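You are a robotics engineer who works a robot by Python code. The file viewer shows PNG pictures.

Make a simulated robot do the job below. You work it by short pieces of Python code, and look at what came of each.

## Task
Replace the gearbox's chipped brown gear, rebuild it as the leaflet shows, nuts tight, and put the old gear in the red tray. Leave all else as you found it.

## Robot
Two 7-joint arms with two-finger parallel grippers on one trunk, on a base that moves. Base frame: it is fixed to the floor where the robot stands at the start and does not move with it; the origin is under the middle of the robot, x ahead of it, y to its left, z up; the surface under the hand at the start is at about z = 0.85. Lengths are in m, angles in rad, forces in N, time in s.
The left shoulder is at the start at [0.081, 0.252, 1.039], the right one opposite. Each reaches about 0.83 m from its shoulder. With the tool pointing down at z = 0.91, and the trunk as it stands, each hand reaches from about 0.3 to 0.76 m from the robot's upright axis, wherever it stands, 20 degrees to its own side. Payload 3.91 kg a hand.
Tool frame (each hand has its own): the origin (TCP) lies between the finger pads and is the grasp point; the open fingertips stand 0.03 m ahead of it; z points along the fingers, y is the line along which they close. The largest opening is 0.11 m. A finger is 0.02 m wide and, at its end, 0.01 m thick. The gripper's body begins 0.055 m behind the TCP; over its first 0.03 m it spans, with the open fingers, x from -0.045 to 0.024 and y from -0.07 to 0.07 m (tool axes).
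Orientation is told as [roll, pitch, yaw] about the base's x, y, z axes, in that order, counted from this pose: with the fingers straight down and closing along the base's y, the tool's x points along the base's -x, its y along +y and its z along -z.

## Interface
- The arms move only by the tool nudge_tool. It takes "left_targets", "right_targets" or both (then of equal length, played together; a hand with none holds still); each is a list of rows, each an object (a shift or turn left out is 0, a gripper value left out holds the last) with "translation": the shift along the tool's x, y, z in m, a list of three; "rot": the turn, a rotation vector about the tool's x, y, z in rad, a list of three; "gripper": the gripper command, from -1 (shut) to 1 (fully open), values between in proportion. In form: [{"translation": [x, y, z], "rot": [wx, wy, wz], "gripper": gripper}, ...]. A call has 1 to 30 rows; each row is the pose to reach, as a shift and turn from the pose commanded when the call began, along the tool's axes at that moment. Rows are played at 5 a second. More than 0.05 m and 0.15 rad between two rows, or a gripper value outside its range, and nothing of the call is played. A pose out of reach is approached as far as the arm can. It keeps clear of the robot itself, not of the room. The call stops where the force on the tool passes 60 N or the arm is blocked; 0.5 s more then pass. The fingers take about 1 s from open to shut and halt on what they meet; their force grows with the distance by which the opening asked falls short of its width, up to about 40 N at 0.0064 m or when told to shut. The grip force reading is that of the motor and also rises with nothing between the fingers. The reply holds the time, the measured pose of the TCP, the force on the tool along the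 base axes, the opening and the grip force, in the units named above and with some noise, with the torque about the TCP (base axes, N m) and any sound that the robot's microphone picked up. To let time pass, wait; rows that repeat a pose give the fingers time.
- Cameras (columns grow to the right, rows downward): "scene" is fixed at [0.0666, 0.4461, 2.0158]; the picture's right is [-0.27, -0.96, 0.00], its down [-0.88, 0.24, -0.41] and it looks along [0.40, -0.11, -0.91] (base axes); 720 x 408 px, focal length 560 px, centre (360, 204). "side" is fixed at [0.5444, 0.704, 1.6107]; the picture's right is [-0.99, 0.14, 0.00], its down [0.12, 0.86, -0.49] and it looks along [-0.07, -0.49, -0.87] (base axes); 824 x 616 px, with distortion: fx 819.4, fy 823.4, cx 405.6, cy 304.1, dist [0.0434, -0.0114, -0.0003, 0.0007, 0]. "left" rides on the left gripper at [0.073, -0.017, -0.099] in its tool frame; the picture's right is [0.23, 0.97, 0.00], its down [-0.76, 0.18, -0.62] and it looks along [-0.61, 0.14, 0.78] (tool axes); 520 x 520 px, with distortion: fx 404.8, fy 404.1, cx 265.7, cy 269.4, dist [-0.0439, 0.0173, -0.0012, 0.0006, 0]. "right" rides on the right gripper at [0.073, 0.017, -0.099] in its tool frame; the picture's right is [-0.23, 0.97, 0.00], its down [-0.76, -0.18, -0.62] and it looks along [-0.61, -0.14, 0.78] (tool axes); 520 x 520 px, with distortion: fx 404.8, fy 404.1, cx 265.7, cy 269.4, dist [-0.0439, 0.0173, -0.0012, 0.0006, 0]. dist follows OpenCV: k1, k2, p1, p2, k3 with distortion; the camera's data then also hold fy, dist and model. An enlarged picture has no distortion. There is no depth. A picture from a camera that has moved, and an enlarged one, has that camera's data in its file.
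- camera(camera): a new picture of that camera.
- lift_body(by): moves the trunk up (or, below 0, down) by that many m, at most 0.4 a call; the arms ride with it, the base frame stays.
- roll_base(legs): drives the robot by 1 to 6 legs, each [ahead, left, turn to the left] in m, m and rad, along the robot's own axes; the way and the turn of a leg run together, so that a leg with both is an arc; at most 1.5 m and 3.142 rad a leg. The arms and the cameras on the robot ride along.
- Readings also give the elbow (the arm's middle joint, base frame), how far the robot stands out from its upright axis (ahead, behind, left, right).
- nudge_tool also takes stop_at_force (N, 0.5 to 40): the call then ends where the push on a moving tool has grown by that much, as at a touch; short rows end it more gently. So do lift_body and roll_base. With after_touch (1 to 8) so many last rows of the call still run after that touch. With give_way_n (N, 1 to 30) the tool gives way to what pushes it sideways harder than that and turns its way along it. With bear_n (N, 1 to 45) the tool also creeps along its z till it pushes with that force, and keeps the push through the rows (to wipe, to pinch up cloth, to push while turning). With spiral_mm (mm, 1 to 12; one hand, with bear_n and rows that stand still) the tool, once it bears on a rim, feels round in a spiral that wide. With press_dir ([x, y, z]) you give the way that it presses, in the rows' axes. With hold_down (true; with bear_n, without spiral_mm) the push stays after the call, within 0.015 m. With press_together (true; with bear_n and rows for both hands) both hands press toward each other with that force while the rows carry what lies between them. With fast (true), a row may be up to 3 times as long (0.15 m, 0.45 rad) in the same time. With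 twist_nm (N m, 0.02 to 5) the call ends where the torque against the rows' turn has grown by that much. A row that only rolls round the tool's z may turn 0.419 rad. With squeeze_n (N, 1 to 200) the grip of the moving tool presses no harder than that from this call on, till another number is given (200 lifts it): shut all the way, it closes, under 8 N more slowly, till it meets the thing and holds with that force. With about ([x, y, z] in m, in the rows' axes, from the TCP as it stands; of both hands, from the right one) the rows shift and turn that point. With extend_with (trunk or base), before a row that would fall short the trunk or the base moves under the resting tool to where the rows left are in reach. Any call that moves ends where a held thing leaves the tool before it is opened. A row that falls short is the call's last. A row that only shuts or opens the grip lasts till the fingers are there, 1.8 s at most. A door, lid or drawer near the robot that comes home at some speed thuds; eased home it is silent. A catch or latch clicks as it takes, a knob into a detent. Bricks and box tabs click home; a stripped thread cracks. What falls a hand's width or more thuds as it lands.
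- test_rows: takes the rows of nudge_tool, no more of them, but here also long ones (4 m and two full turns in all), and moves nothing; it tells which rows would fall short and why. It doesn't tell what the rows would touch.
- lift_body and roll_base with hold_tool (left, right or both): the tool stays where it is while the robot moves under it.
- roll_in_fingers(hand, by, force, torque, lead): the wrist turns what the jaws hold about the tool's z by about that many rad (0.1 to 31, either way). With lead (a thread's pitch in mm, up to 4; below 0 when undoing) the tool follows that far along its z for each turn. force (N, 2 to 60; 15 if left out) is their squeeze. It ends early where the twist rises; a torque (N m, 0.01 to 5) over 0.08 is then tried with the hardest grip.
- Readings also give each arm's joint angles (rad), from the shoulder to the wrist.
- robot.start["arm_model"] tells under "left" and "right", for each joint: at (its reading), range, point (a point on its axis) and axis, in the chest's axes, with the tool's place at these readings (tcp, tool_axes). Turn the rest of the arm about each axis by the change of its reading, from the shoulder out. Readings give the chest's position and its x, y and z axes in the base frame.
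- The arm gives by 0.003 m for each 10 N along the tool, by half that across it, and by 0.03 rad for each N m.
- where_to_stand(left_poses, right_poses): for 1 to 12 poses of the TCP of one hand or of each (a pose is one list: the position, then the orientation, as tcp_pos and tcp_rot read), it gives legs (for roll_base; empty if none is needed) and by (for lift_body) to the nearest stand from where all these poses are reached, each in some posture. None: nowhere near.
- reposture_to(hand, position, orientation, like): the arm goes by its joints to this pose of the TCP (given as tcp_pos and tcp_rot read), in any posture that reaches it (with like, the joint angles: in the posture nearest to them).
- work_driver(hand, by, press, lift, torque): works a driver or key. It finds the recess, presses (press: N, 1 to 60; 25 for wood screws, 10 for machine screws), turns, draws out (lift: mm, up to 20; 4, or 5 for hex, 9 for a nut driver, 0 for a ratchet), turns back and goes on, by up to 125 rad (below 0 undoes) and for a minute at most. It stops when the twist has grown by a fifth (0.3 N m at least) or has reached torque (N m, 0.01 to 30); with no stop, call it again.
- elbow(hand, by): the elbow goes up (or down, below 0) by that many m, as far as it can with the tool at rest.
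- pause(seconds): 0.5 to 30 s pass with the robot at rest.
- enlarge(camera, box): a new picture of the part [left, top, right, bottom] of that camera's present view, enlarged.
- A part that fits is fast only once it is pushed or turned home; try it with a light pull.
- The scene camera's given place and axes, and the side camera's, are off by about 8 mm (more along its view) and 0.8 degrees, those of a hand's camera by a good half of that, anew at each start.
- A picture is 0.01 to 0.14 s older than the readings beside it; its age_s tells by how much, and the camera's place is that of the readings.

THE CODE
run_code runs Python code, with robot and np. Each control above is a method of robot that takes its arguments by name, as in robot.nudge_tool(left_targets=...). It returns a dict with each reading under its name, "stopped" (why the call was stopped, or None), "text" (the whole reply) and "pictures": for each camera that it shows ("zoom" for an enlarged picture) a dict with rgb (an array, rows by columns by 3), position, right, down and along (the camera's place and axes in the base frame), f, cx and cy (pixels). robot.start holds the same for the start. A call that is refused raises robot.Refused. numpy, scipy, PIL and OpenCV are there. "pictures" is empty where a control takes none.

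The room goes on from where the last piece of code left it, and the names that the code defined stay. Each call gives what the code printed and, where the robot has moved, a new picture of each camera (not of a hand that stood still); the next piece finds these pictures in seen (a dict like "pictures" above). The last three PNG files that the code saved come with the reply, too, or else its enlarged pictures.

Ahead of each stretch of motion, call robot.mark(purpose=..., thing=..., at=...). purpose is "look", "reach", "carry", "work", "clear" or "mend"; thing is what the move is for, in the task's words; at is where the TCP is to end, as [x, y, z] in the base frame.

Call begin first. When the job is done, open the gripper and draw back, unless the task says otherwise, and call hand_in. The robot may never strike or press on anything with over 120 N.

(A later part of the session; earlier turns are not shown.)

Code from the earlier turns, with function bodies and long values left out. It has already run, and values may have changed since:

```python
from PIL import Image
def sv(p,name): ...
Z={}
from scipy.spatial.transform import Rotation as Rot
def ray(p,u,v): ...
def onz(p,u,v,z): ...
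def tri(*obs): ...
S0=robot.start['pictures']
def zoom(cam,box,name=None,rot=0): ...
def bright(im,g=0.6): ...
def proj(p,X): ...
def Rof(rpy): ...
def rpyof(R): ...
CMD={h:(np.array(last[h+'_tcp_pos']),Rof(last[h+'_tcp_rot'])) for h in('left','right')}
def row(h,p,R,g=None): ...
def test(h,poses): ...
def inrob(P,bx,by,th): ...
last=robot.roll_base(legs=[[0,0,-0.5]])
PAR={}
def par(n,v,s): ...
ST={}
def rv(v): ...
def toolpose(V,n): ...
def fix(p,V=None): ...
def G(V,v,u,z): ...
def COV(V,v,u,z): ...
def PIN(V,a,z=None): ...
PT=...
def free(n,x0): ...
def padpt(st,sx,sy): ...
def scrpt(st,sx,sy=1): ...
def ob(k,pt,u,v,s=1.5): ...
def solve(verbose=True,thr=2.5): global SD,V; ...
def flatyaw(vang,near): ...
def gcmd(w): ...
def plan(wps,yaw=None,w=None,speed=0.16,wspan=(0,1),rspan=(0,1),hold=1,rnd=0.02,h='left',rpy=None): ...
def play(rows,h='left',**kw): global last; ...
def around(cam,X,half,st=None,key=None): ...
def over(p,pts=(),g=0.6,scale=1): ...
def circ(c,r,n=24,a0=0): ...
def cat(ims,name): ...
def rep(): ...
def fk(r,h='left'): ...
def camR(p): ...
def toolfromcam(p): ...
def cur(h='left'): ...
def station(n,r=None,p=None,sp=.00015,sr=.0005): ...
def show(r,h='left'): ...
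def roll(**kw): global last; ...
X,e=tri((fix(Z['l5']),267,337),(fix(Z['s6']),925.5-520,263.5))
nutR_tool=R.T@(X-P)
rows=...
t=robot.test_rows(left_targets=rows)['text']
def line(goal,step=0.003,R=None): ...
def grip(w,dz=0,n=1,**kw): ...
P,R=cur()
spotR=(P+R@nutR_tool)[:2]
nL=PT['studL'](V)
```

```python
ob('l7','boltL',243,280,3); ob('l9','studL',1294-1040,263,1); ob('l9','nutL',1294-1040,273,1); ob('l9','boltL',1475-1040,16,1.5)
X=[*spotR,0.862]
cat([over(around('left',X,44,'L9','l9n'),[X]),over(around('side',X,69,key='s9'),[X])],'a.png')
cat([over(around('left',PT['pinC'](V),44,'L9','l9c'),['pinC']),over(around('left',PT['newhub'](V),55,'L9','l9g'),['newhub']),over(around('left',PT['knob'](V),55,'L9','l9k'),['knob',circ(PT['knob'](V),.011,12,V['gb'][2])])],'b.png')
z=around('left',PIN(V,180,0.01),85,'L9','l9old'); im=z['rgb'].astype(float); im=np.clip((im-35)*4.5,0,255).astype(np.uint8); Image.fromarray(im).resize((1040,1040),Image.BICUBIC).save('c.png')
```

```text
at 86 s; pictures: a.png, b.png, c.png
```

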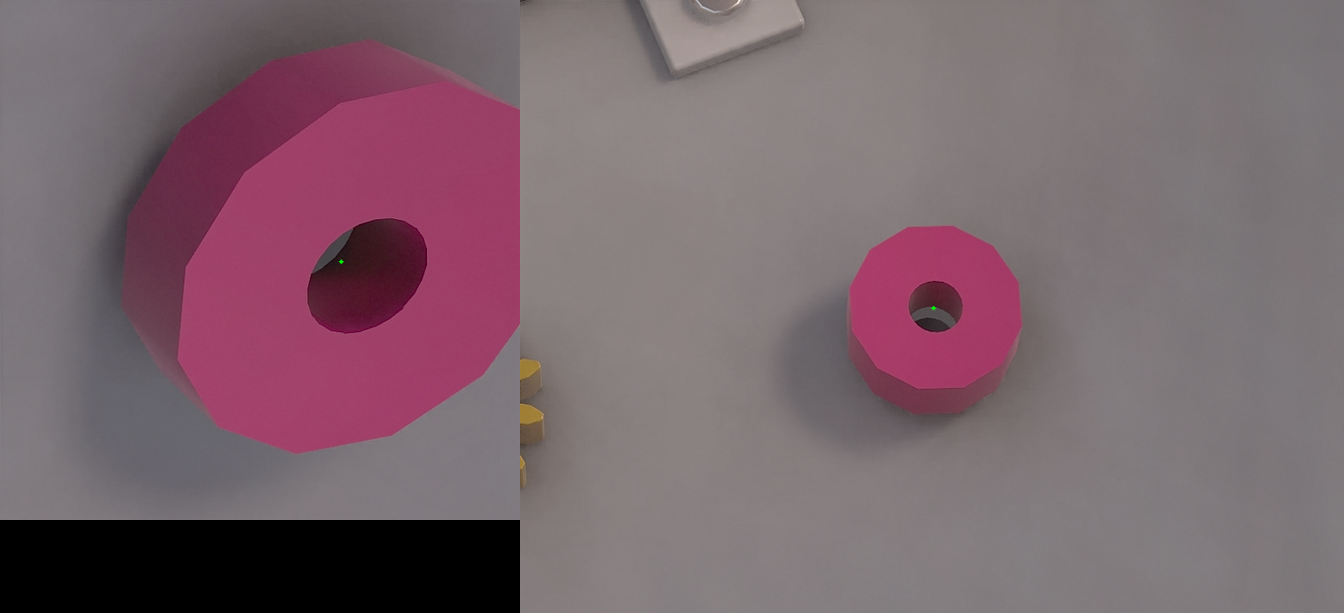

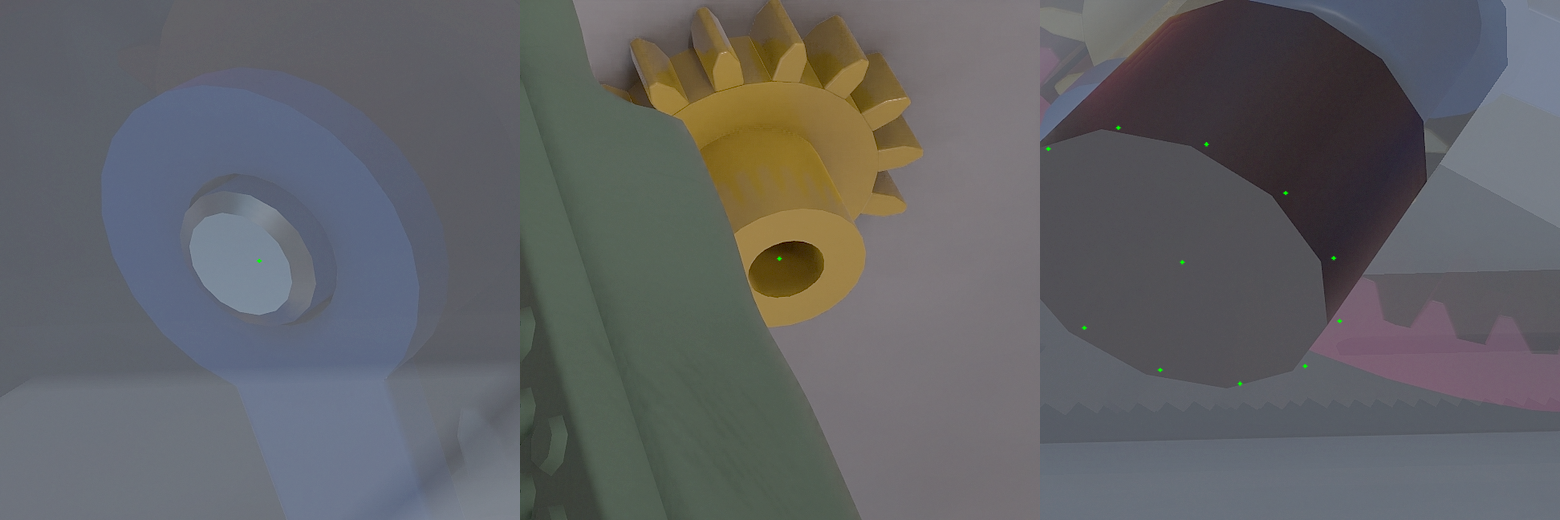

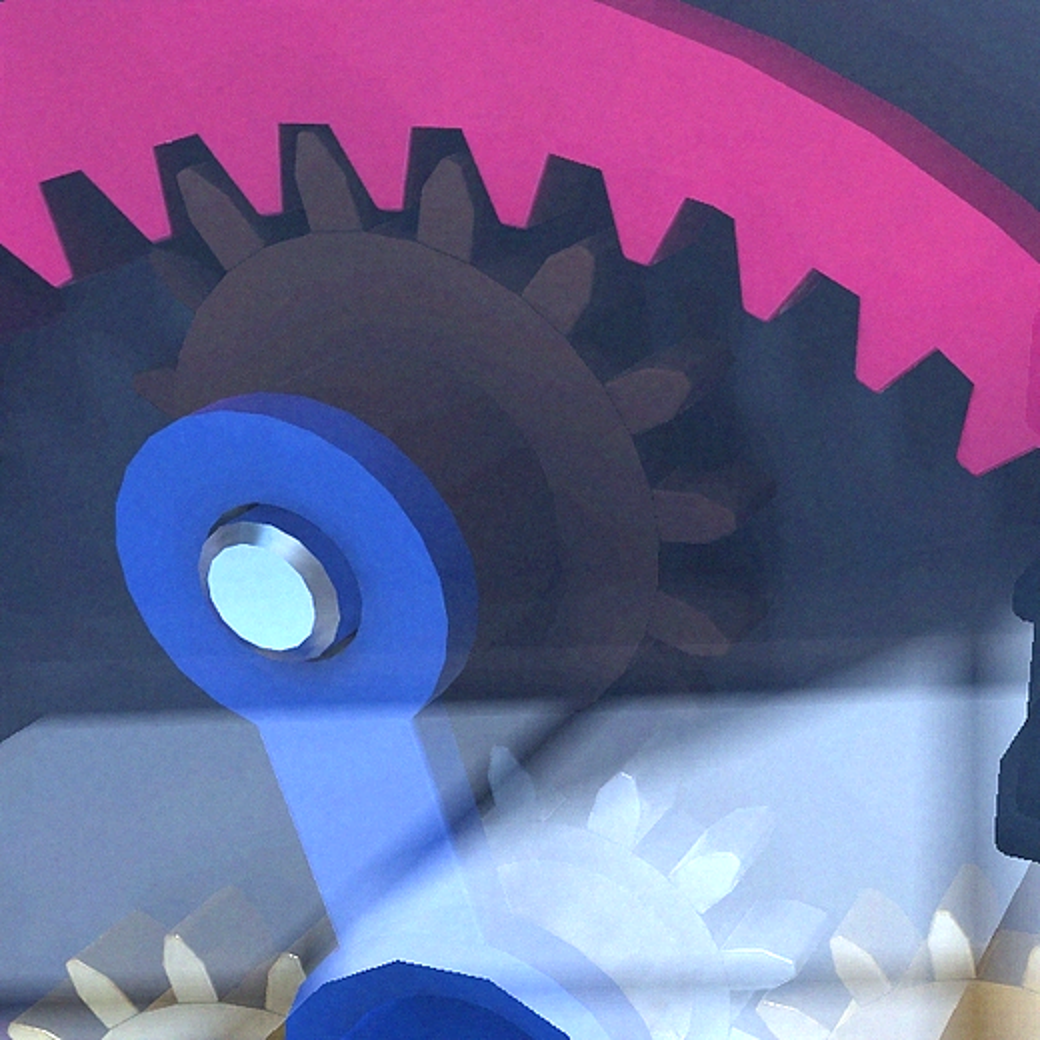

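```python
ob('l9c','pinC',240.5,263.5,1.5); ob('l9g','newhub',786-520,269,1.5)
free('pnR',[*spotR,0.864]); ob('l9n','pnR',367,276,1.5); ob('s9','pnR',935.5-520,306.5,1.2); ob('l8','pnR',778.5-520,285,1)
ob('l9k',lambda V:COV(V,-0.011,0,V['zknob']),1102-1040,129,2)
for k in PAR:
    if k.startswith('sp_L'): PAR[k][2][:]=0.0004
solve(False); rep(); print(V['XpnR'])
for k in ST: print(k,V['sp_'+k],V['sr_'+k])
P,R,w=toolpose(V,'L9'); print('nutL in tool',R.T@(PT['nutL'](V)-P))
robot.mark(purpose='work',thing='left nut',at=[nL[0],nL[1],0.957])
roll(by=-31,force=20,torque=1.0,lead=-1.1)
station('L10',sp=.0004); around('left',nL+[0,0,.01],87,'L10','l10')
cat([over(Z['l10'],['nutL']),over(around('side',nL+[0,0,.0],69,key='s10'),['nutL'])],'a.png')
```

```text
rms 0.5727319223938553
gb [0.5074 0.2662 0.2384] +- [0.0002 0.0002 0.0011]
zb [0.8602] +- [0.0011]
du [0.0825] +- [0.0001]
zstud [0.069] +- [0.0003]
znut [0.071] +- [0.0003]
zc [0.0536] +- [0.0003]
zknob [0.0741] +- [0.0004]
zpin [0.034] +- [0.0003]
zhub [0.0145] +- [0.0004]
cp_left [-0.002   0.0019  0.0044] +- [0.0002 0.0006 0.0009]
cr_left [ 0.0034 -0.0041 -0.0025] +- [0.0012 0.0012 0.001 ]
pad [0.0098 0.0009 0.0299] +- [0.0001 0.0001 0.001 ]
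studL [0.488  0.3464 0.9292]
studR [0.5269 0.1861 0.9292]
knob [0.5073 0.2663 0.9343]
pinC [0.4744 0.2582 0.8942]
newhub [0.5399 0.4409 0.8747]
[0.4553 0.4398 0.8655]
L0 [ 0.0005 -0.0001  0.0008] [-0.0002 -0.0003  0.0002]
R0 [-0.0002 -0.0008  0.001 ] [ 0.0003 -0.0001  0.    ]
L1 [-0.0011  0.0007 -0.0004] [ 0.0002  0.0002 -0.    ]
L2 [0.0003 0.0004 0.0004] [ 0.0001 -0.0001  0.0001]
L3 [ 0.0005 -0.0002  0.0003] [-0.0001 -0.0001  0.    ]
L4 [-0.0001 -0.0004  0.    ] [-0.  0. -0.]
L5 [-0.     -0.0003 -0.0006] [ 0.      0.0001 -0.0001]
L6 [ 0.  0. -0.] [ 0.  0. -0.]
L7 [-0.0001 -0.0001 -0.0001] [ 0.  0. -0.]
L8 [-0.0002 -0.     -0.0001] [-0.  0. -0.]
L9 [ 0.0002  0.0002 -0.0005] [ 0.0001  0.0001 -0.0001]
nutL in tool [-0.0006  0.0006  0.0165]
t 147.4 stopped: it has come off its thread and is still held | pos [0.4875 0.3459 0.9573] rot [ 0.0057 -0.0037  2.264 ] (read [0.4877, 0.3456, 0.9563] ) F [-0.4, -1.0, -0.8] M [-0.02, 0.02, 0.01] w 0.0252 g 17.0
  > fingers rolled: -27.402
  > strokes: 10
  > stopped: it has come off its thread and is still held
L10 [0.4875 0.3459 0.9573] [ 0.0057 -0.0037  2.264 ]
at 147 s; pictures: scene, left, side, a.png
```

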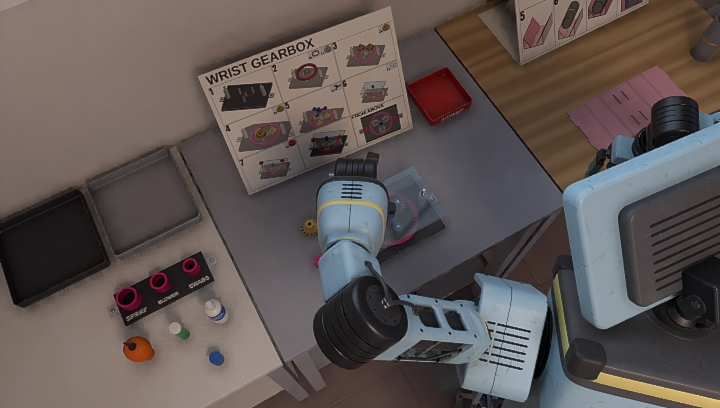

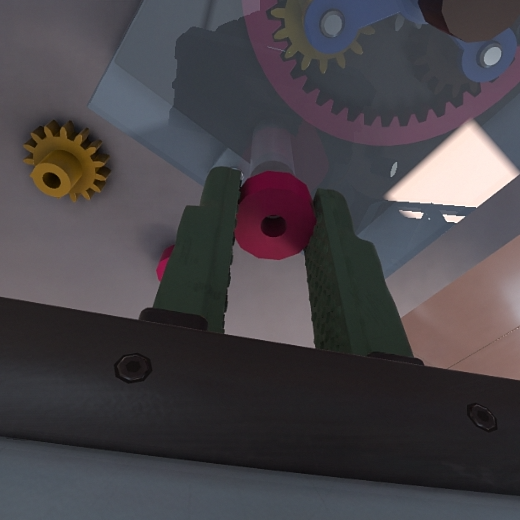

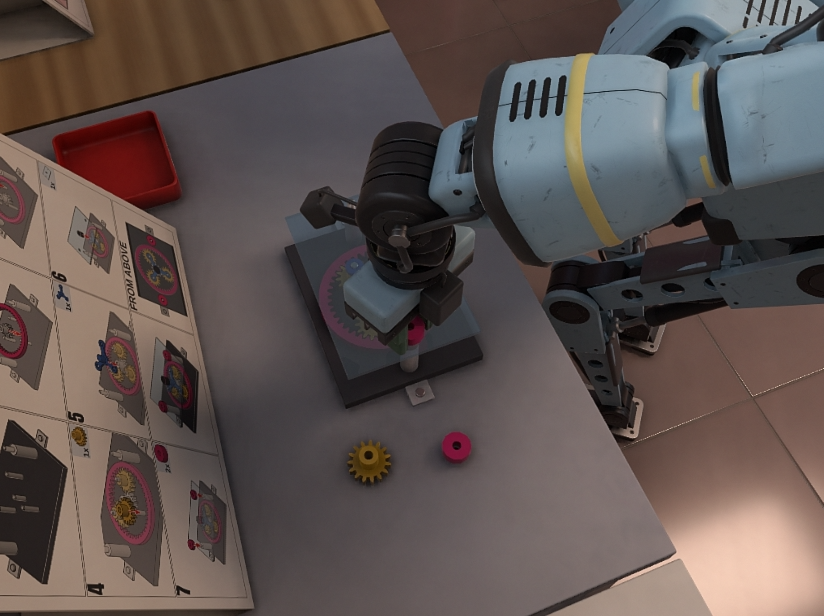

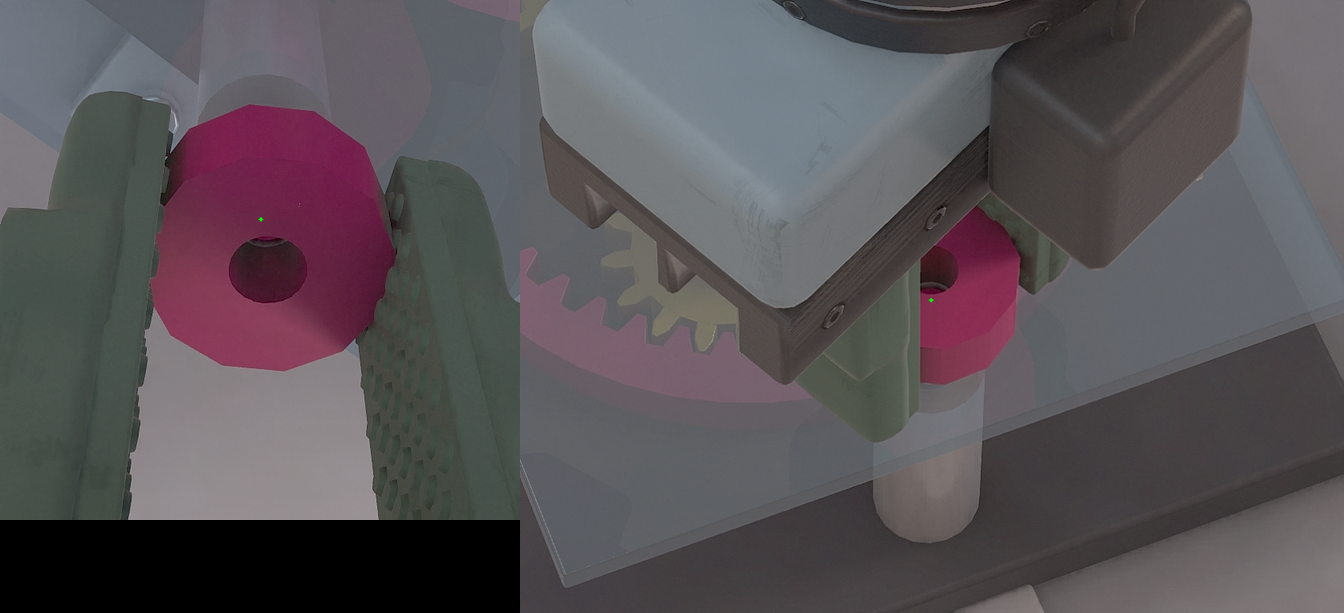

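```python
ims=[over(around('left',PT[n](V),hf,'L10','l10'+n),[n]) for n,hf in(('pinA',44),('pinC',44),('newhub',66))]
P,R=cur(); q=fix(Z['l10']); o,d=ray(q,268,269.5); ot,dt=R.T@(o-P),R.T@d; t=-ot[0]/dt[0]; nutL_tool=ot+t*dt; print('nutL in tool',nutL_tool, last['left_joint angles'])
spotL=np.array([0.405,0.47])
rows=plan([[P[0],P[1],0.995],[*spotL,0.985],[*spotL,0.888]],yaw=0.25,rspan=(0.08,0.92),speed=0.2,rnd=0.03)
print(len(rows),max(np.linalg.norm(np.array(a['rot'])-b['rot']) for a,b in zip(rows,rows[1:])))
t=robot.test_rows(left_targets=rows)['text']; print(t)
if 'every row' in t:
    robot.mark(purpose='carry',thing='left nut',at=[*spotL,0.882])
    play(rows); print(last['left_joint angles'],last['left_elbow'])
cat(ims,'d.png')
```

```text
nutL in tool [0.     0.     0.0155] [1.016, 2.51, -0.803, 2.157, 2.265, -1.07, 2.585]
28 0.13314189767188514
every row is in reach
t 153.2 stopped: None | pos [0.406  0.4703 0.8875] rot [ 0.0004 -0.0005  0.2467] (read [0.4054, 0.4706, 0.8885] ) F [-0.4, 0.3, 0.3] M [0.01, 0.01, -0.01] w 0.0252 g 38.5
  > left joints allow a turn about the tool's z of: [3.316, -2.618]
[1.955, 2.463, -1.408, 2.142, 1.721, -1.515, 0.438] [0.0989, 0.4963, 1.0911]
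at 153 s; pictures: scene, left, side, d.png
```

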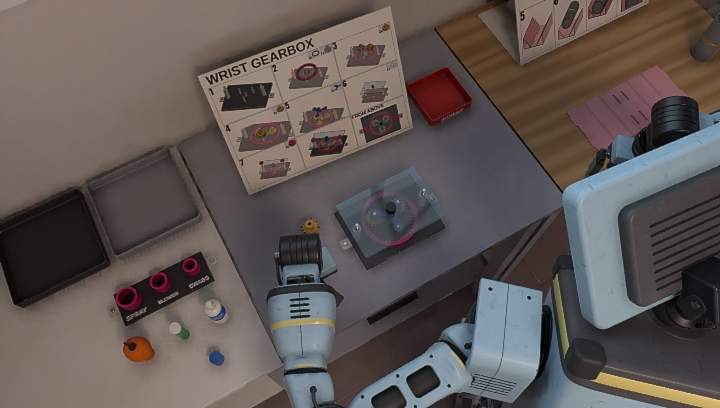

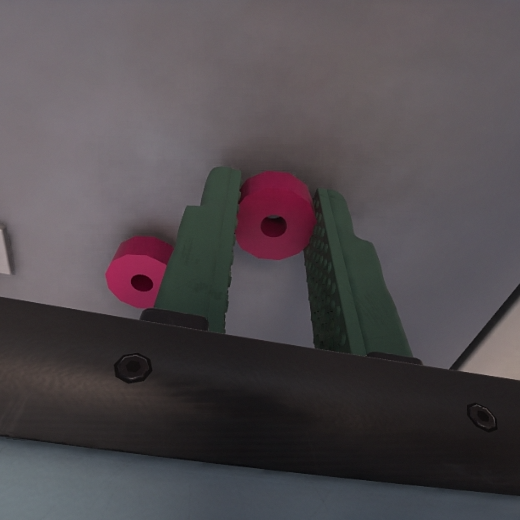

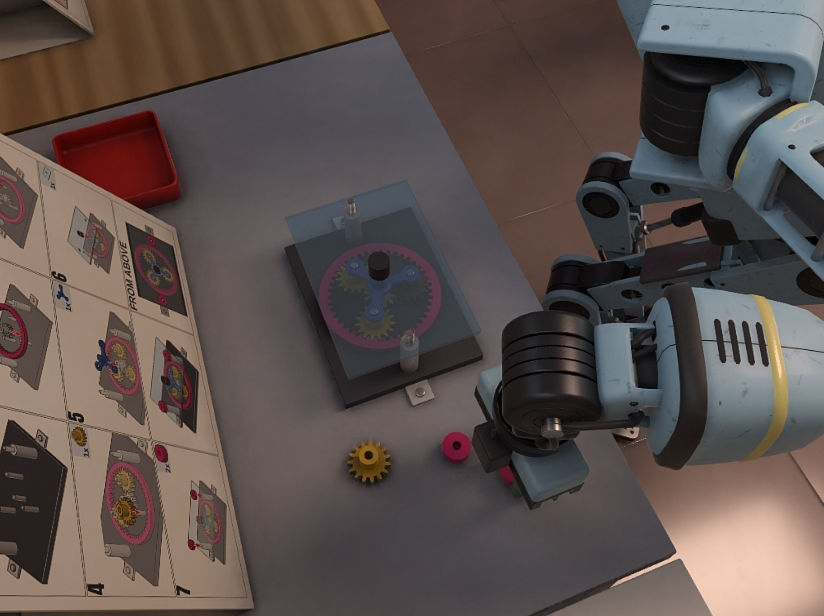

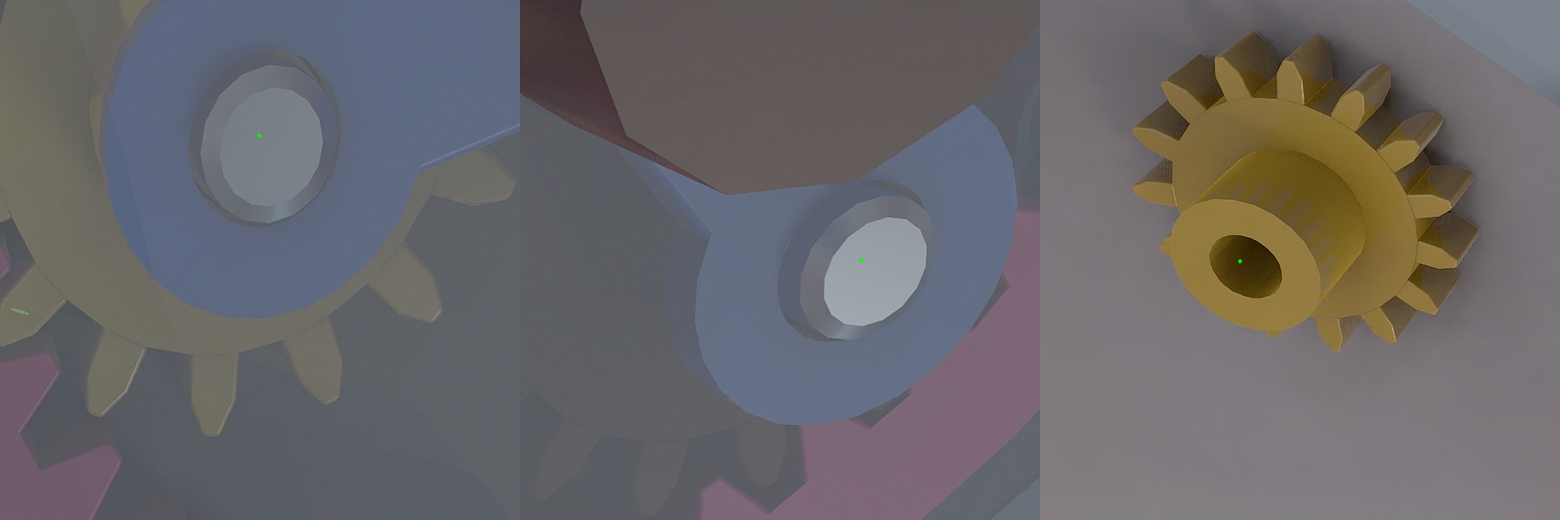

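```python
ob('l10pinA','pinA',271.5,147,1.5); ob('l10pinC','pinC',875.5-520,271.5,1.5); ob('l10newhub','newhub',1246-1040,266.5,1)
solve(False); rep()
P,R=cur()
play(line([P[0],P[1],0.877],0.0025),stop_at_force=3)
P,R=cur(); spotL=(P+R@nutL_tool)[:2]; zsetL=P[2]
if last['stopped']:
    robot.mark(purpose='clear',thing='left nut',at=P.tolist())
    grip(0.040)
    station('L11',sp=.0004); around('left',[*spotL,0.8655],87,'L11','l11')
    K=PT['knob'](V); yK=V['gb'][2]-np.pi/12
    robot.mark(purpose='reach',thing="cover's knob",at=[K[0],K[1],0.947])
    play(plan([[P[0],P[1],0.99],[K[0],K[1],0.99],[K[0],K[1],0.947]],yaw=yK,rspan=(.1,.85),rnd=0.03,speed=.2))
    station('L12',sp=.0004); around('left',K,87,'L12','l12')
    cat([over(Z['l11'],[[*spotL,0.8655]]),over(Z['l12'],['knob',circ(K,.011,12,V['gb'][2])]),over(around('side',[*spotL,.8655],69,key='s11'),[[*spotL,0.8655]])],'a.png')
    print(last['left_joint angles'])
```

```text
rms 0.5724742126070221
gb [0.5072 0.2662 0.2388] +- [0.0002 0.0001 0.001 ]
zb [0.8606] +- [0.0011]
du [0.0824] +- [0.0001]
zstud [0.069] +- [0.0003]
znut [0.0709] +- [0.0003]
zc [0.0536] +- [0.0003]
zknob [0.074] +- [0.0004]
zpin [0.034] +- [0.0003]
zhub [0.0145] +- [0.0003]
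cp_left [-0.002   0.002   0.0041] +- [0.0002 0.0006 0.0008]
cr_left [ 0.0032 -0.0043 -0.0029] +- [0.0012 0.001  0.001 ]
pad [0.0098 0.0009 0.0299] +- [0.0001 0.0001 0.001 ]
studL [0.4877 0.3463 0.9296]
studR [0.5267 0.1861 0.9296]
knob [0.5071 0.2663 0.9347]
pinC [0.4742 0.2581 0.8946]
newhub [0.5396 0.4408 0.8751]
t 154.7 stopped: stopped in row 5 (left hand): the force on the tool changed by as much as was asked; the commanded pose now lies on the row's line, as far along as the tool got | pos [0.4056 0.4694 0.8817] rot [0.     0.0017 0.2487] (read [0.4058, 0.4697, 0.8803] ) F [-0.4, -0.4, 1.0] M [0.01, -0.01, -0.02] w 0.0252 g 38.8
  > left joints allow a turn about the tool's z of: [3.316, -2.618]
  > stopped in row 5 (left hand): the force on the tool changed by as much as was asked; the commanded pose now lies on the row's line, as far along as the tool got
t 155.3 stopped: None | pos [0.4055 0.4694 0.8817] rot [-0.0001  0.0018  0.2487] (read [0.4058, 0.4697, 0.8803] ) F [-0.2, 0.4, 0.7] M [0.02, -0.01, -0.01] w 0.0402 g 0.1
  > left joints allow a turn about the tool's z of: [3.316, -2.618]
L11 [0.4055 0.4694 0.8817] [-0.0001  0.0018  0.2487]
t 158.5 stopped: None | pos [0.5081 0.2661 0.9476] rot [ 0.0044 -0.0056 -0.0199] (read [0.5066, 0.2674, 0.948] ) F [-0.1, -0.6, 0.4] M [0.01, -0.01, 0.0] w 0.0402 g 0.1
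  > left joints allow a turn about the tool's z of: [3.84, -2.443]
L12 [0.5081 0.2661 0.9476] [ 0.0044 -0.0056 -0.0199]
[1.553, 1.883, -0.744, 2.215, 1.854, -1.655, 0.901]
at 158 s; pictures: scene, left, side, a.png
```

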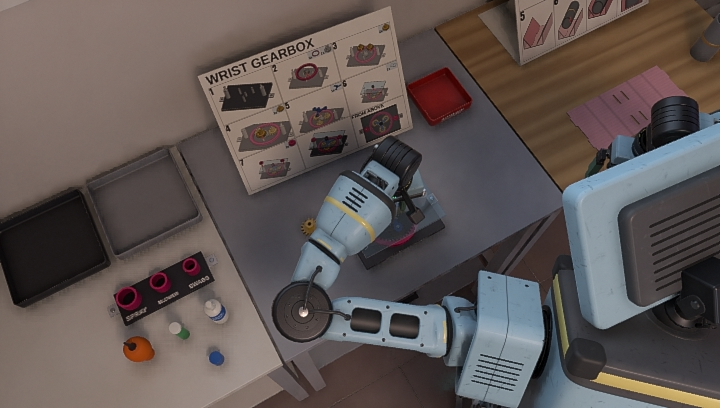

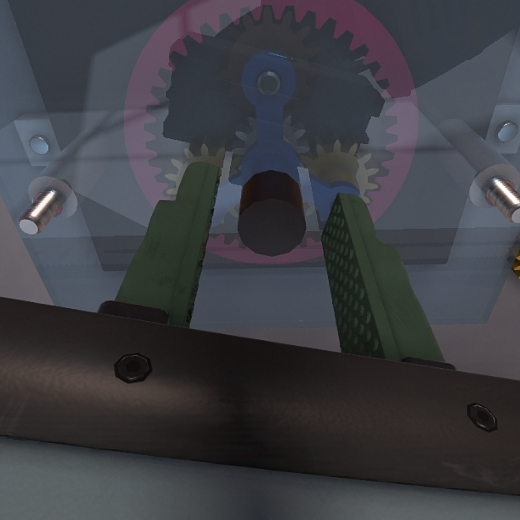

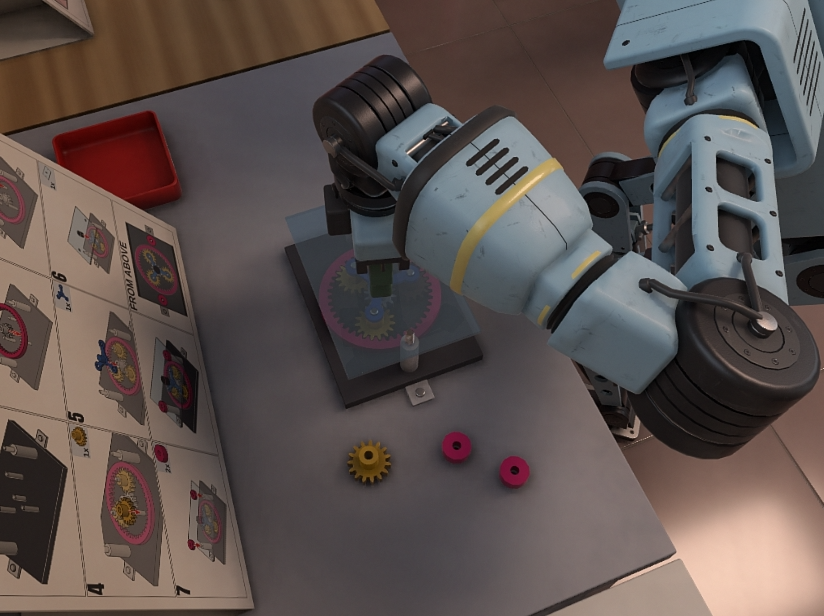

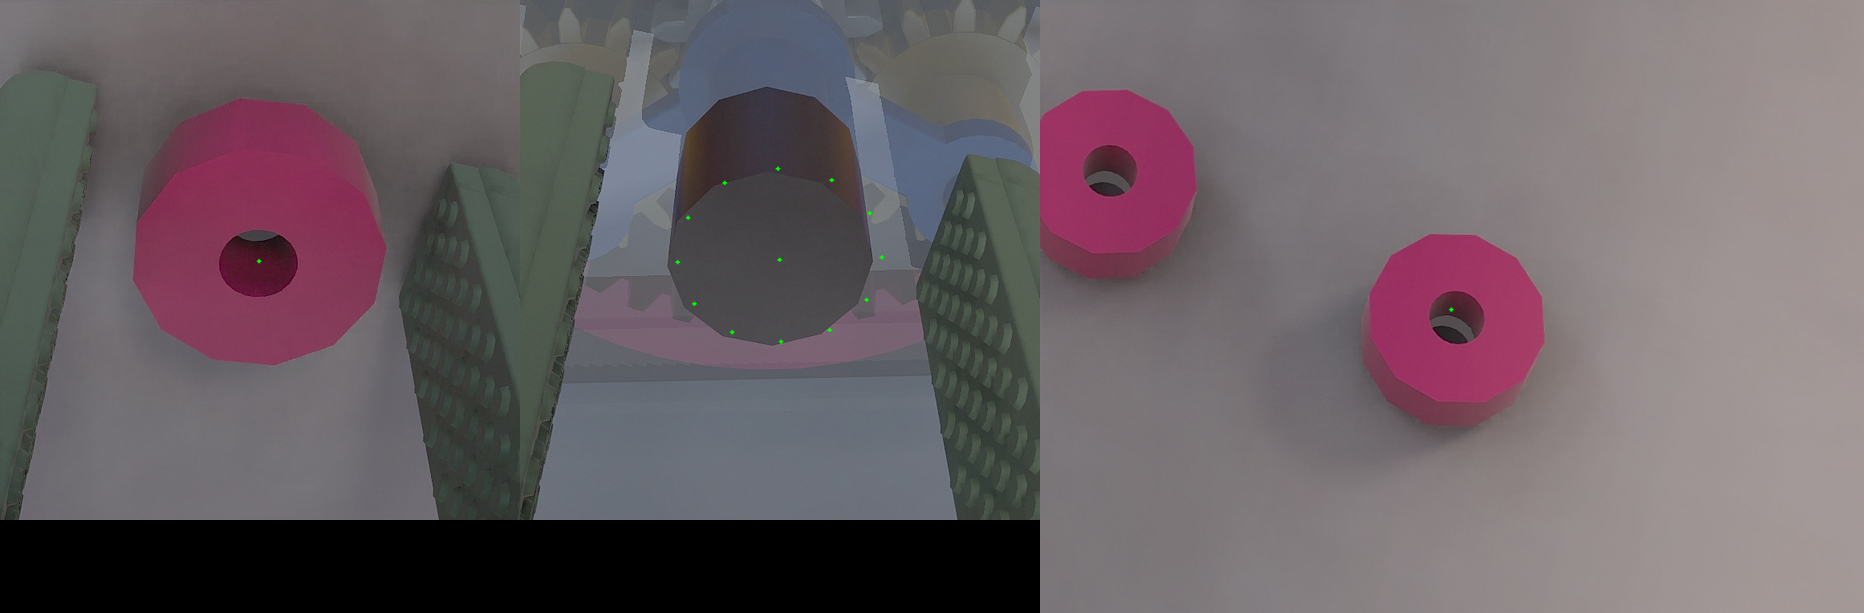

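```python
free('pnL',[*spotL,0.8655]); ob('l11','pnL',258.5,263,1); ob('s11','pnL',1456.5-1040,317.5,1.2)
def kv(a): return lambda V:COV(V,0.011*np.cos(a),0.011*np.sin(a),V['zknob'])
ob('l12',kv(np.pi),768-520,172,1.5); ob('l12',kv(0),772-520,346,1.5); ob('l12',kv(np.pi/2),873-520,261,1.5); ob('l12',kv(-np.pi/2),668-520,266,1.5)
ims=[over(around('left',PT[n](V),hf,'L12','l12'+n),[n]) for n,hf in(('studR',55),('pinC',44),('studL',55))]
cat(ims,'a.png')
robot.mark(purpose='reach',thing="cover's knob",at=cur()[0].tolist())
grip(None)
station('L13',sp=.0005)
ims=[over(around('left',PT[n](V),hf,'L13','l13'+n),[n]) for n,hf in(('studR',55),('knob',87),('studL',55))]
cat(ims,'b.png')
```

```text
t 159.0 stopped: None | pos [0.5081 0.2661 0.9475] rot [ 0.0036 -0.0061 -0.0199] (read [0.5066, 0.2673, 0.9479] ) F [0.4, 0.3, 0.4] M [0.12, 0.01, -0.03] w 0.021 g 40.0
  > left joints allow a turn about the tool's z of: [3.84, -2.443]
L13 [0.5081 0.2661 0.9475] [ 0.0036 -0.0061 -0.0199]
at 159 s; pictures: scene, left, side, a.png, b.png
```

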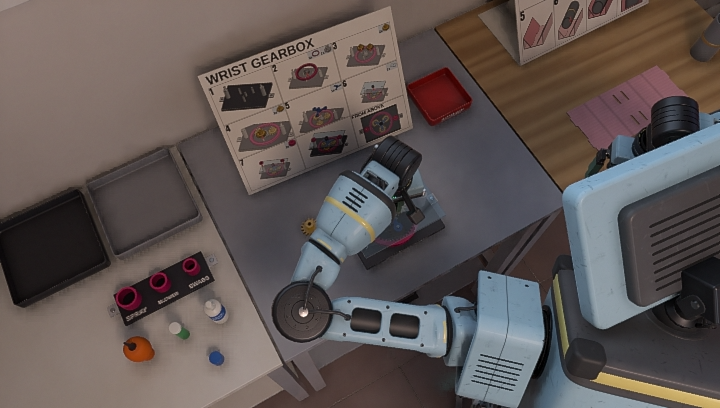

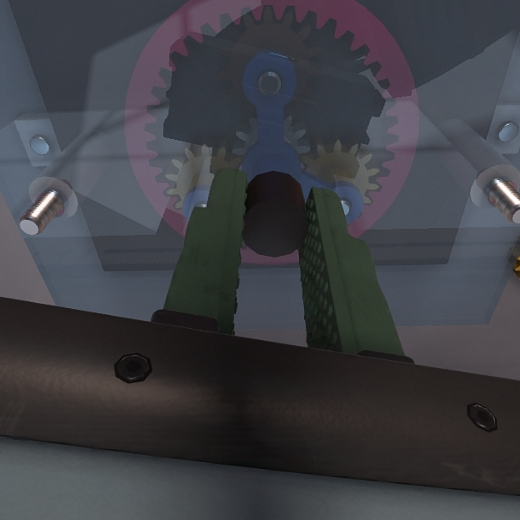

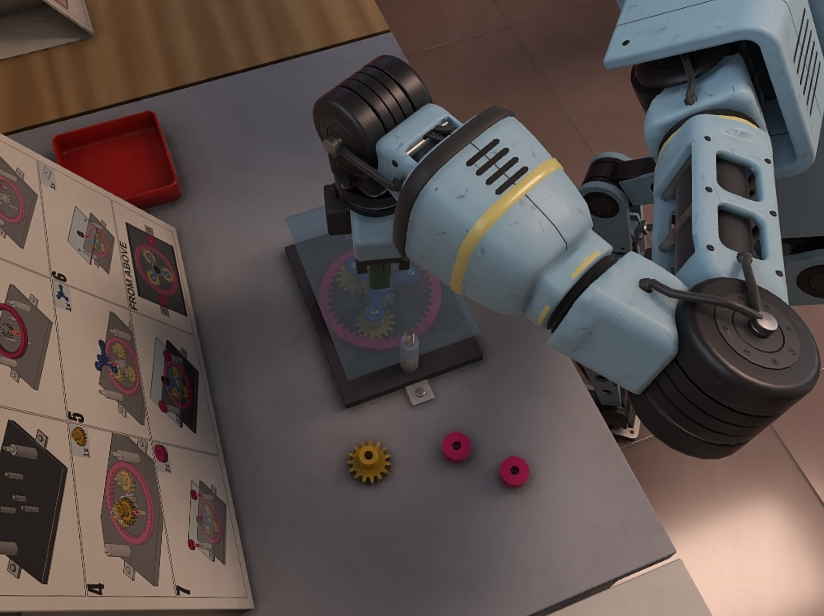

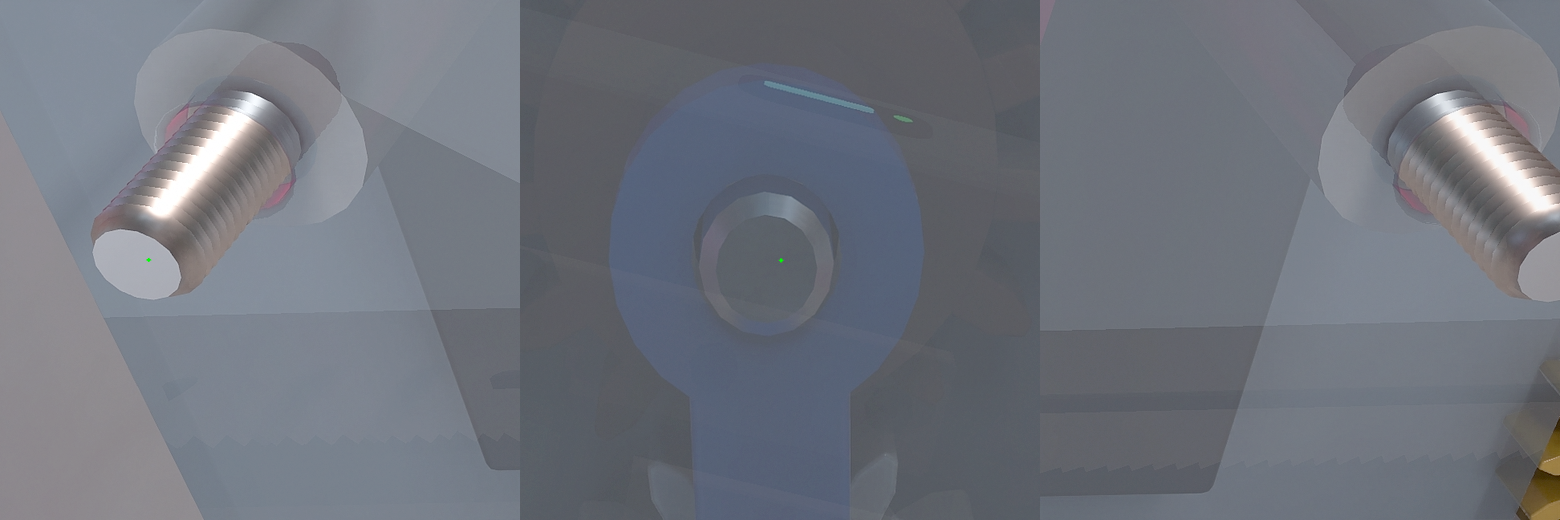

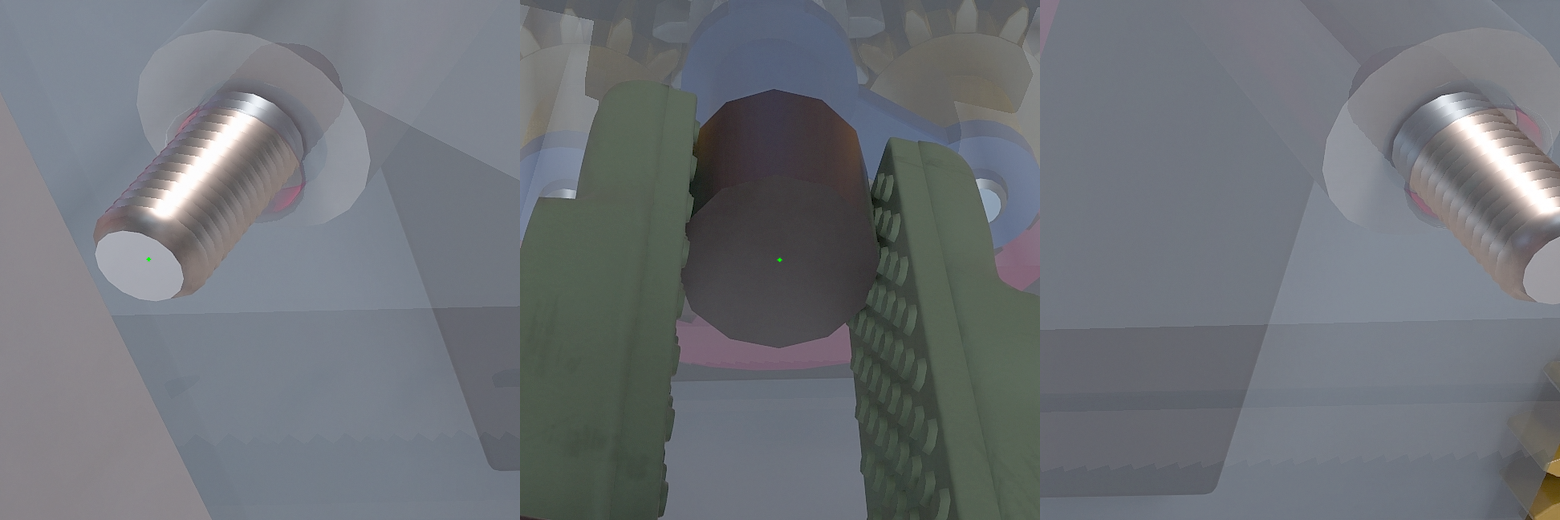

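```python
ob('l12studR','studR',137,264,1.5); ob('l12pinC','pinC',767-520,269,1.5); ob('l13studR','studR',139,266,1.5)
solve(False); print(V['sp_L12'],V['sr_L12'],V['sp_L13'])
def togb(X):
    x,y,a=V['gb']; c,s=np.cos(a),np.sin(a); d=np.array(X)[:2]-[x,y]; return np.array([c*d[0]+s*d[1],-s*d[0]+c*d[1]])
s=fix(S0['side'])
for n,uv in dict(tFR=(389,33),tFL=(675,552),tL=(520,615),tR=(10,133),leafL=(253,608),leafR=(177,229)).items(): X=onz(s,*uv,0.85); print(n,X,togb(X))
TR={n:onz(s,*uv,0.88) for n,uv in dict(a=(54,135),b=(154,110),c=(180,181)).items()}; print(TR)
for a,b in(((54,135),(300,78)),((154,110),(417,228)),((180,181),(236,320))): print(tri((s,*a),(fix(Z['tray']),*b)))
P,R=cur(); covP,covR=P.copy(),R.copy()
spotC=G(V,-0.02,-0.25,0)[:2]; print(spotC)
robot.mark(purpose='carry',thing='cover',at=[*spotC,0.888])
rows=[row('left',P,R)][:0]
CMD['left']=(P,R)
pre=[row('left',P+[0,-0.0005,dz],R) for dz in(0.002,0.006,0.011,0.017,0.024)]
def plan_from(p0,wps,R1=None,speed=.18,rnd=.03,v0=0.25,rspan=(0,1),hold=1):
    Rc=CMD['left'][1]; R1=Rc if R1 is None else R1
    Pp=[np.array(p0,float)]+[np.array(x,float) for x in wps]; pts=[Pp[0]]
    for i in range(1,len(Pp)-1):
        a,b,c=Pp[i-1],Pp[i],Pp[i+1]; la,lc=np.linalg.norm(a-b),np.linalg.norm(c-b)
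        s=b+(a-b)/la*min(rnd,la*(0.9 if i==1 else .5)); e=b+(c-b)/lc*min(rnd,lc/2)
        for t in np.linspace(0,1,9): pts.append((1-t)**2*s+2*t*(1-t)*b+t*t*e)
    pts.append(Pp[-1]); pts=np.array(pts); S=np.r_[0,np.cumsum(np.linalg.norm(np.diff(pts,axis=0),axis=1))]
    rvec=Rot.from_matrix(Rc.T@R1).as_rotvec()
    n=int(max(2,np.ceil(1.5*S[-1]/(speed*0.2)),np.ceil(1.5*np.linalg.norm(rvec)/0.135/(rspan[1]-rspan[0])))); out=[]
    for i in range(1,n+1):
        t=i/n; s=3*t*t-2*t**3+v0*(t**3-2*t*t+t)
        p=np.array([np.interp(s*S[-1],S,pts[:,k]) for k in range(3)])
        out.append(row('left',p,Rc@rv(rvec*np.clip((s-rspan[0])/(rspan[1]-rspan[0]),0,1))))
    return out+[out[-1]]*hold
rows=pre+plan_from(P+[0,-0.0005,0.024],[[P[0],P[1],0.995],[*spotC,0.995],[*spotC,0.895]],R1=Rof([0,0,yK]))
t=robot.test_rows(left_targets=rows)['text']; print(len(rows),t)
if 'every row' in t: play(rows); print(last['left_joint angles'])
```

```text
rms 0.564152196503334
[-0.0004  0.0006 -0.0001] [-0.0001  0.      0.0001] [-0.0003  0.0003 -0.0004]
tFR [ 0.4455 -0.1392  0.85  ] [-0.1558 -0.3791]
tFL [0.2737 0.5597 0.85  ] [-0.1577  0.3405]
tL [0.4247 0.5939 0.85  ] [-0.0028  0.3381]
tR [ 0.9188 -0.0279  0.85  ] [ 0.3304 -0.3828]
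leafL [0.6563 0.5558 0.85  ] [0.2133 0.2464]
leafR [0.7225 0.1389 0.85  ] [ 0.179  -0.1744]
{'a': array([0.8545, 0.0102, 0.88  ]), 'b': array([ 0.7415, -0.0142,  0.88  ]), 'c': array([0.712 , 0.0958, 0.88  ])}
(array([0.8517, 0.016 , 0.8859]), [0.0003, 0.0003])
(array([ 0.7416, -0.0122,  0.8831]), [0.0011, 0.0011])
(array([0.7113, 0.1005, 0.8867]), [0.0009, 0.0009])
[0.5469 0.0184]
21 every row is in reach
t 164.0 stopped: None | pos [0.5453 0.0186 0.8957] rot [-0.001   0.0003 -0.0253] (read [0.5452, 0.0182, 0.8956] ) F [0.0, -0.6, -1.6] M [-0.02, -0.05, -0.02] w 0.021 g 40.4
  > left joints allow a turn about the tool's z of: [4.363, -1.396]
[2.18, 1.019, -1.447, 2.019, 1.642, -1.691, 1.482]
at 164 s; pictures: scene, left, side
```

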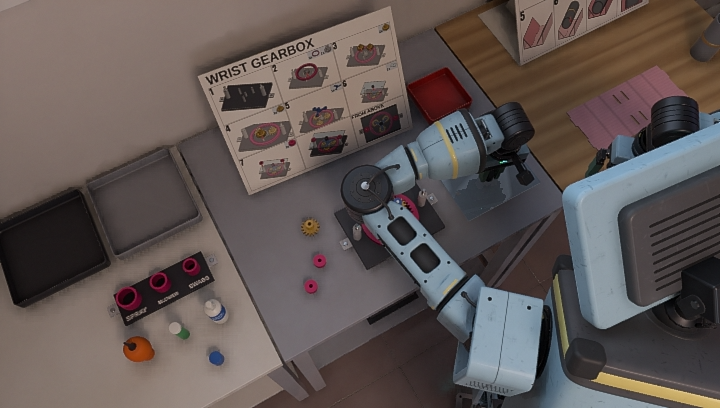

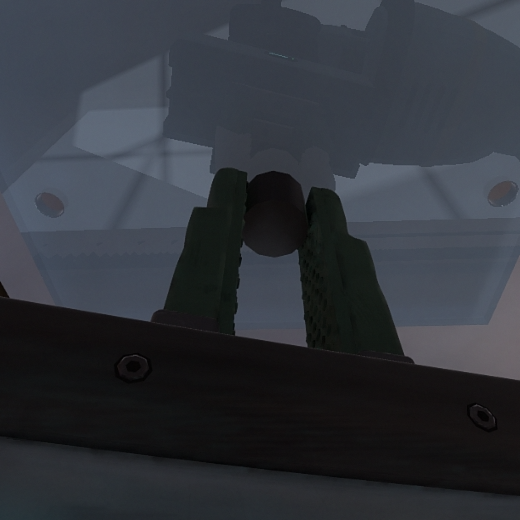

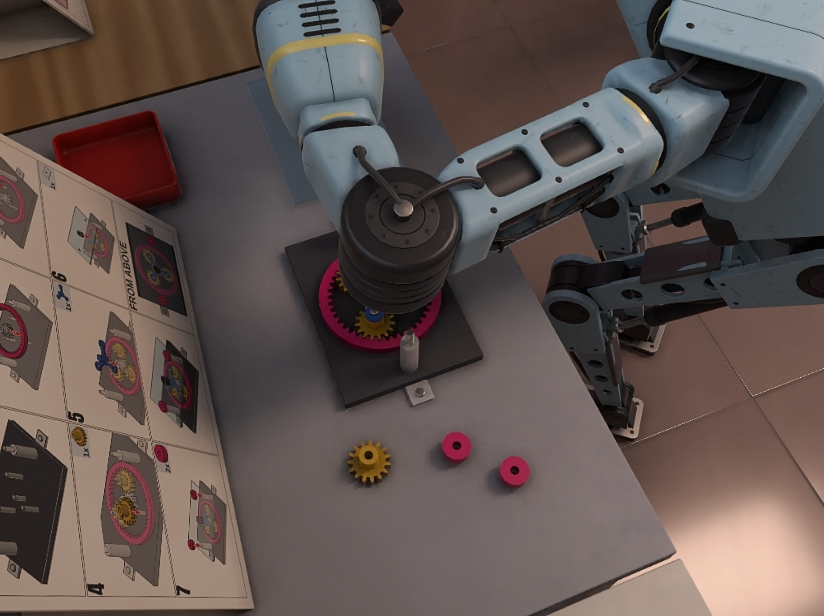

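```python
P,R=cur()
play(line([P[0],P[1],0.883],0.0025),stop_at_force=3)
P,R=cur(); covSetP,covSetR=P.copy(),R.copy()
if last['stopped']:
    station('L14',sp=.0005); Z['l14']=robot.camera(camera='left')['pictures']['left']; Z['l14'].update(cam='left',st='L14')
    Z['l14a']=zoom('left',[6,160,94,248]); Z['l14b']=zoom('left',[432,150,520,238])
    robot.mark(purpose='clear',thing='cover',at=P.tolist())
    grip(0.036)
    C=G(V,0,0,0)
    robot.mark(purpose='reach',thing='blue carrier',at=[C[0],C[1],0.927])
    play(plan([[P[0],P[1],0.985],[C[0],C[1],0.985],[C[0],C[1],0.9275]],yaw=yK,rnd=0.03,speed=.2))
    station('L15',sp=.0005); around('left',G(V,0,0,.045),87,'L15','l15')
    cat([over(Z['l15'],[G(V,0,0,.045),'pinA','pinB']),over(around('left',PT['pinC'](V),44,'L15','l15c'),['pinC']),over(around('side',G(V,0,0,.03),69,key='s15'),['pinA','pinB','pinC'])],'a.png')
    print(last['left_joint angles'])
```

```text
t 165.7 stopped: stopped in row 6 (left hand): the force on the tool changed by as much as was asked; the commanded pose now lies on the row's line, as far along as the tool got | pos [0.544  0.0182 0.8865] rot [ 0.0008 -0.0044 -0.0264] (read [0.5448, 0.0196, 0.8866] ) F [-0.3, -0.5, -0.5] M [0.02, -0.03, 0.01] w 0.021 g 40.3
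  > left joints allow a turn about the tool's z of: [4.363, -1.396]
  > stopped in row 6 (left hand): the force on the tool changed by as much as was asked; the commanded pose now lies on the row's line, as far along as the tool got
L14 [0.544  0.0182 0.8865] [ 0.0008 -0.0044 -0.0264]
t 166.2 stopped: None | pos [0.5448 0.0196 0.888 ] rot [-0.0037  0.0047 -0.0255] (read [0.5453, 0.0198, 0.8866] ) F [1.1, -0.1, 0.0] M [-0.03, 0.04, 0.03] w 0.0361 g 0.2
  > left joints allow a turn about the tool's z of: [4.363, -1.396]
t 169.6 stopped: None | pos [0.5065 0.266  0.927 ] rot [ 0.0018  0.0009 -0.0237] (read [0.508, 0.2648, 0.9269] ) F [-0.4, -1.1, -0.3] M [0.0, 0.02, 0.0] w 0.0361 g 0.0
  > left joints allow a turn about the tool's z of: [3.84, -1.92]
L15 [0.5065 0.266  0.927 ] [ 0.0018  0.0009 -0.0237]
[2.29, 1.782, -1.405, 2.232, 1.73, -1.82, 0.944]
at 170 s; pictures: scene, left, side, a.png
```

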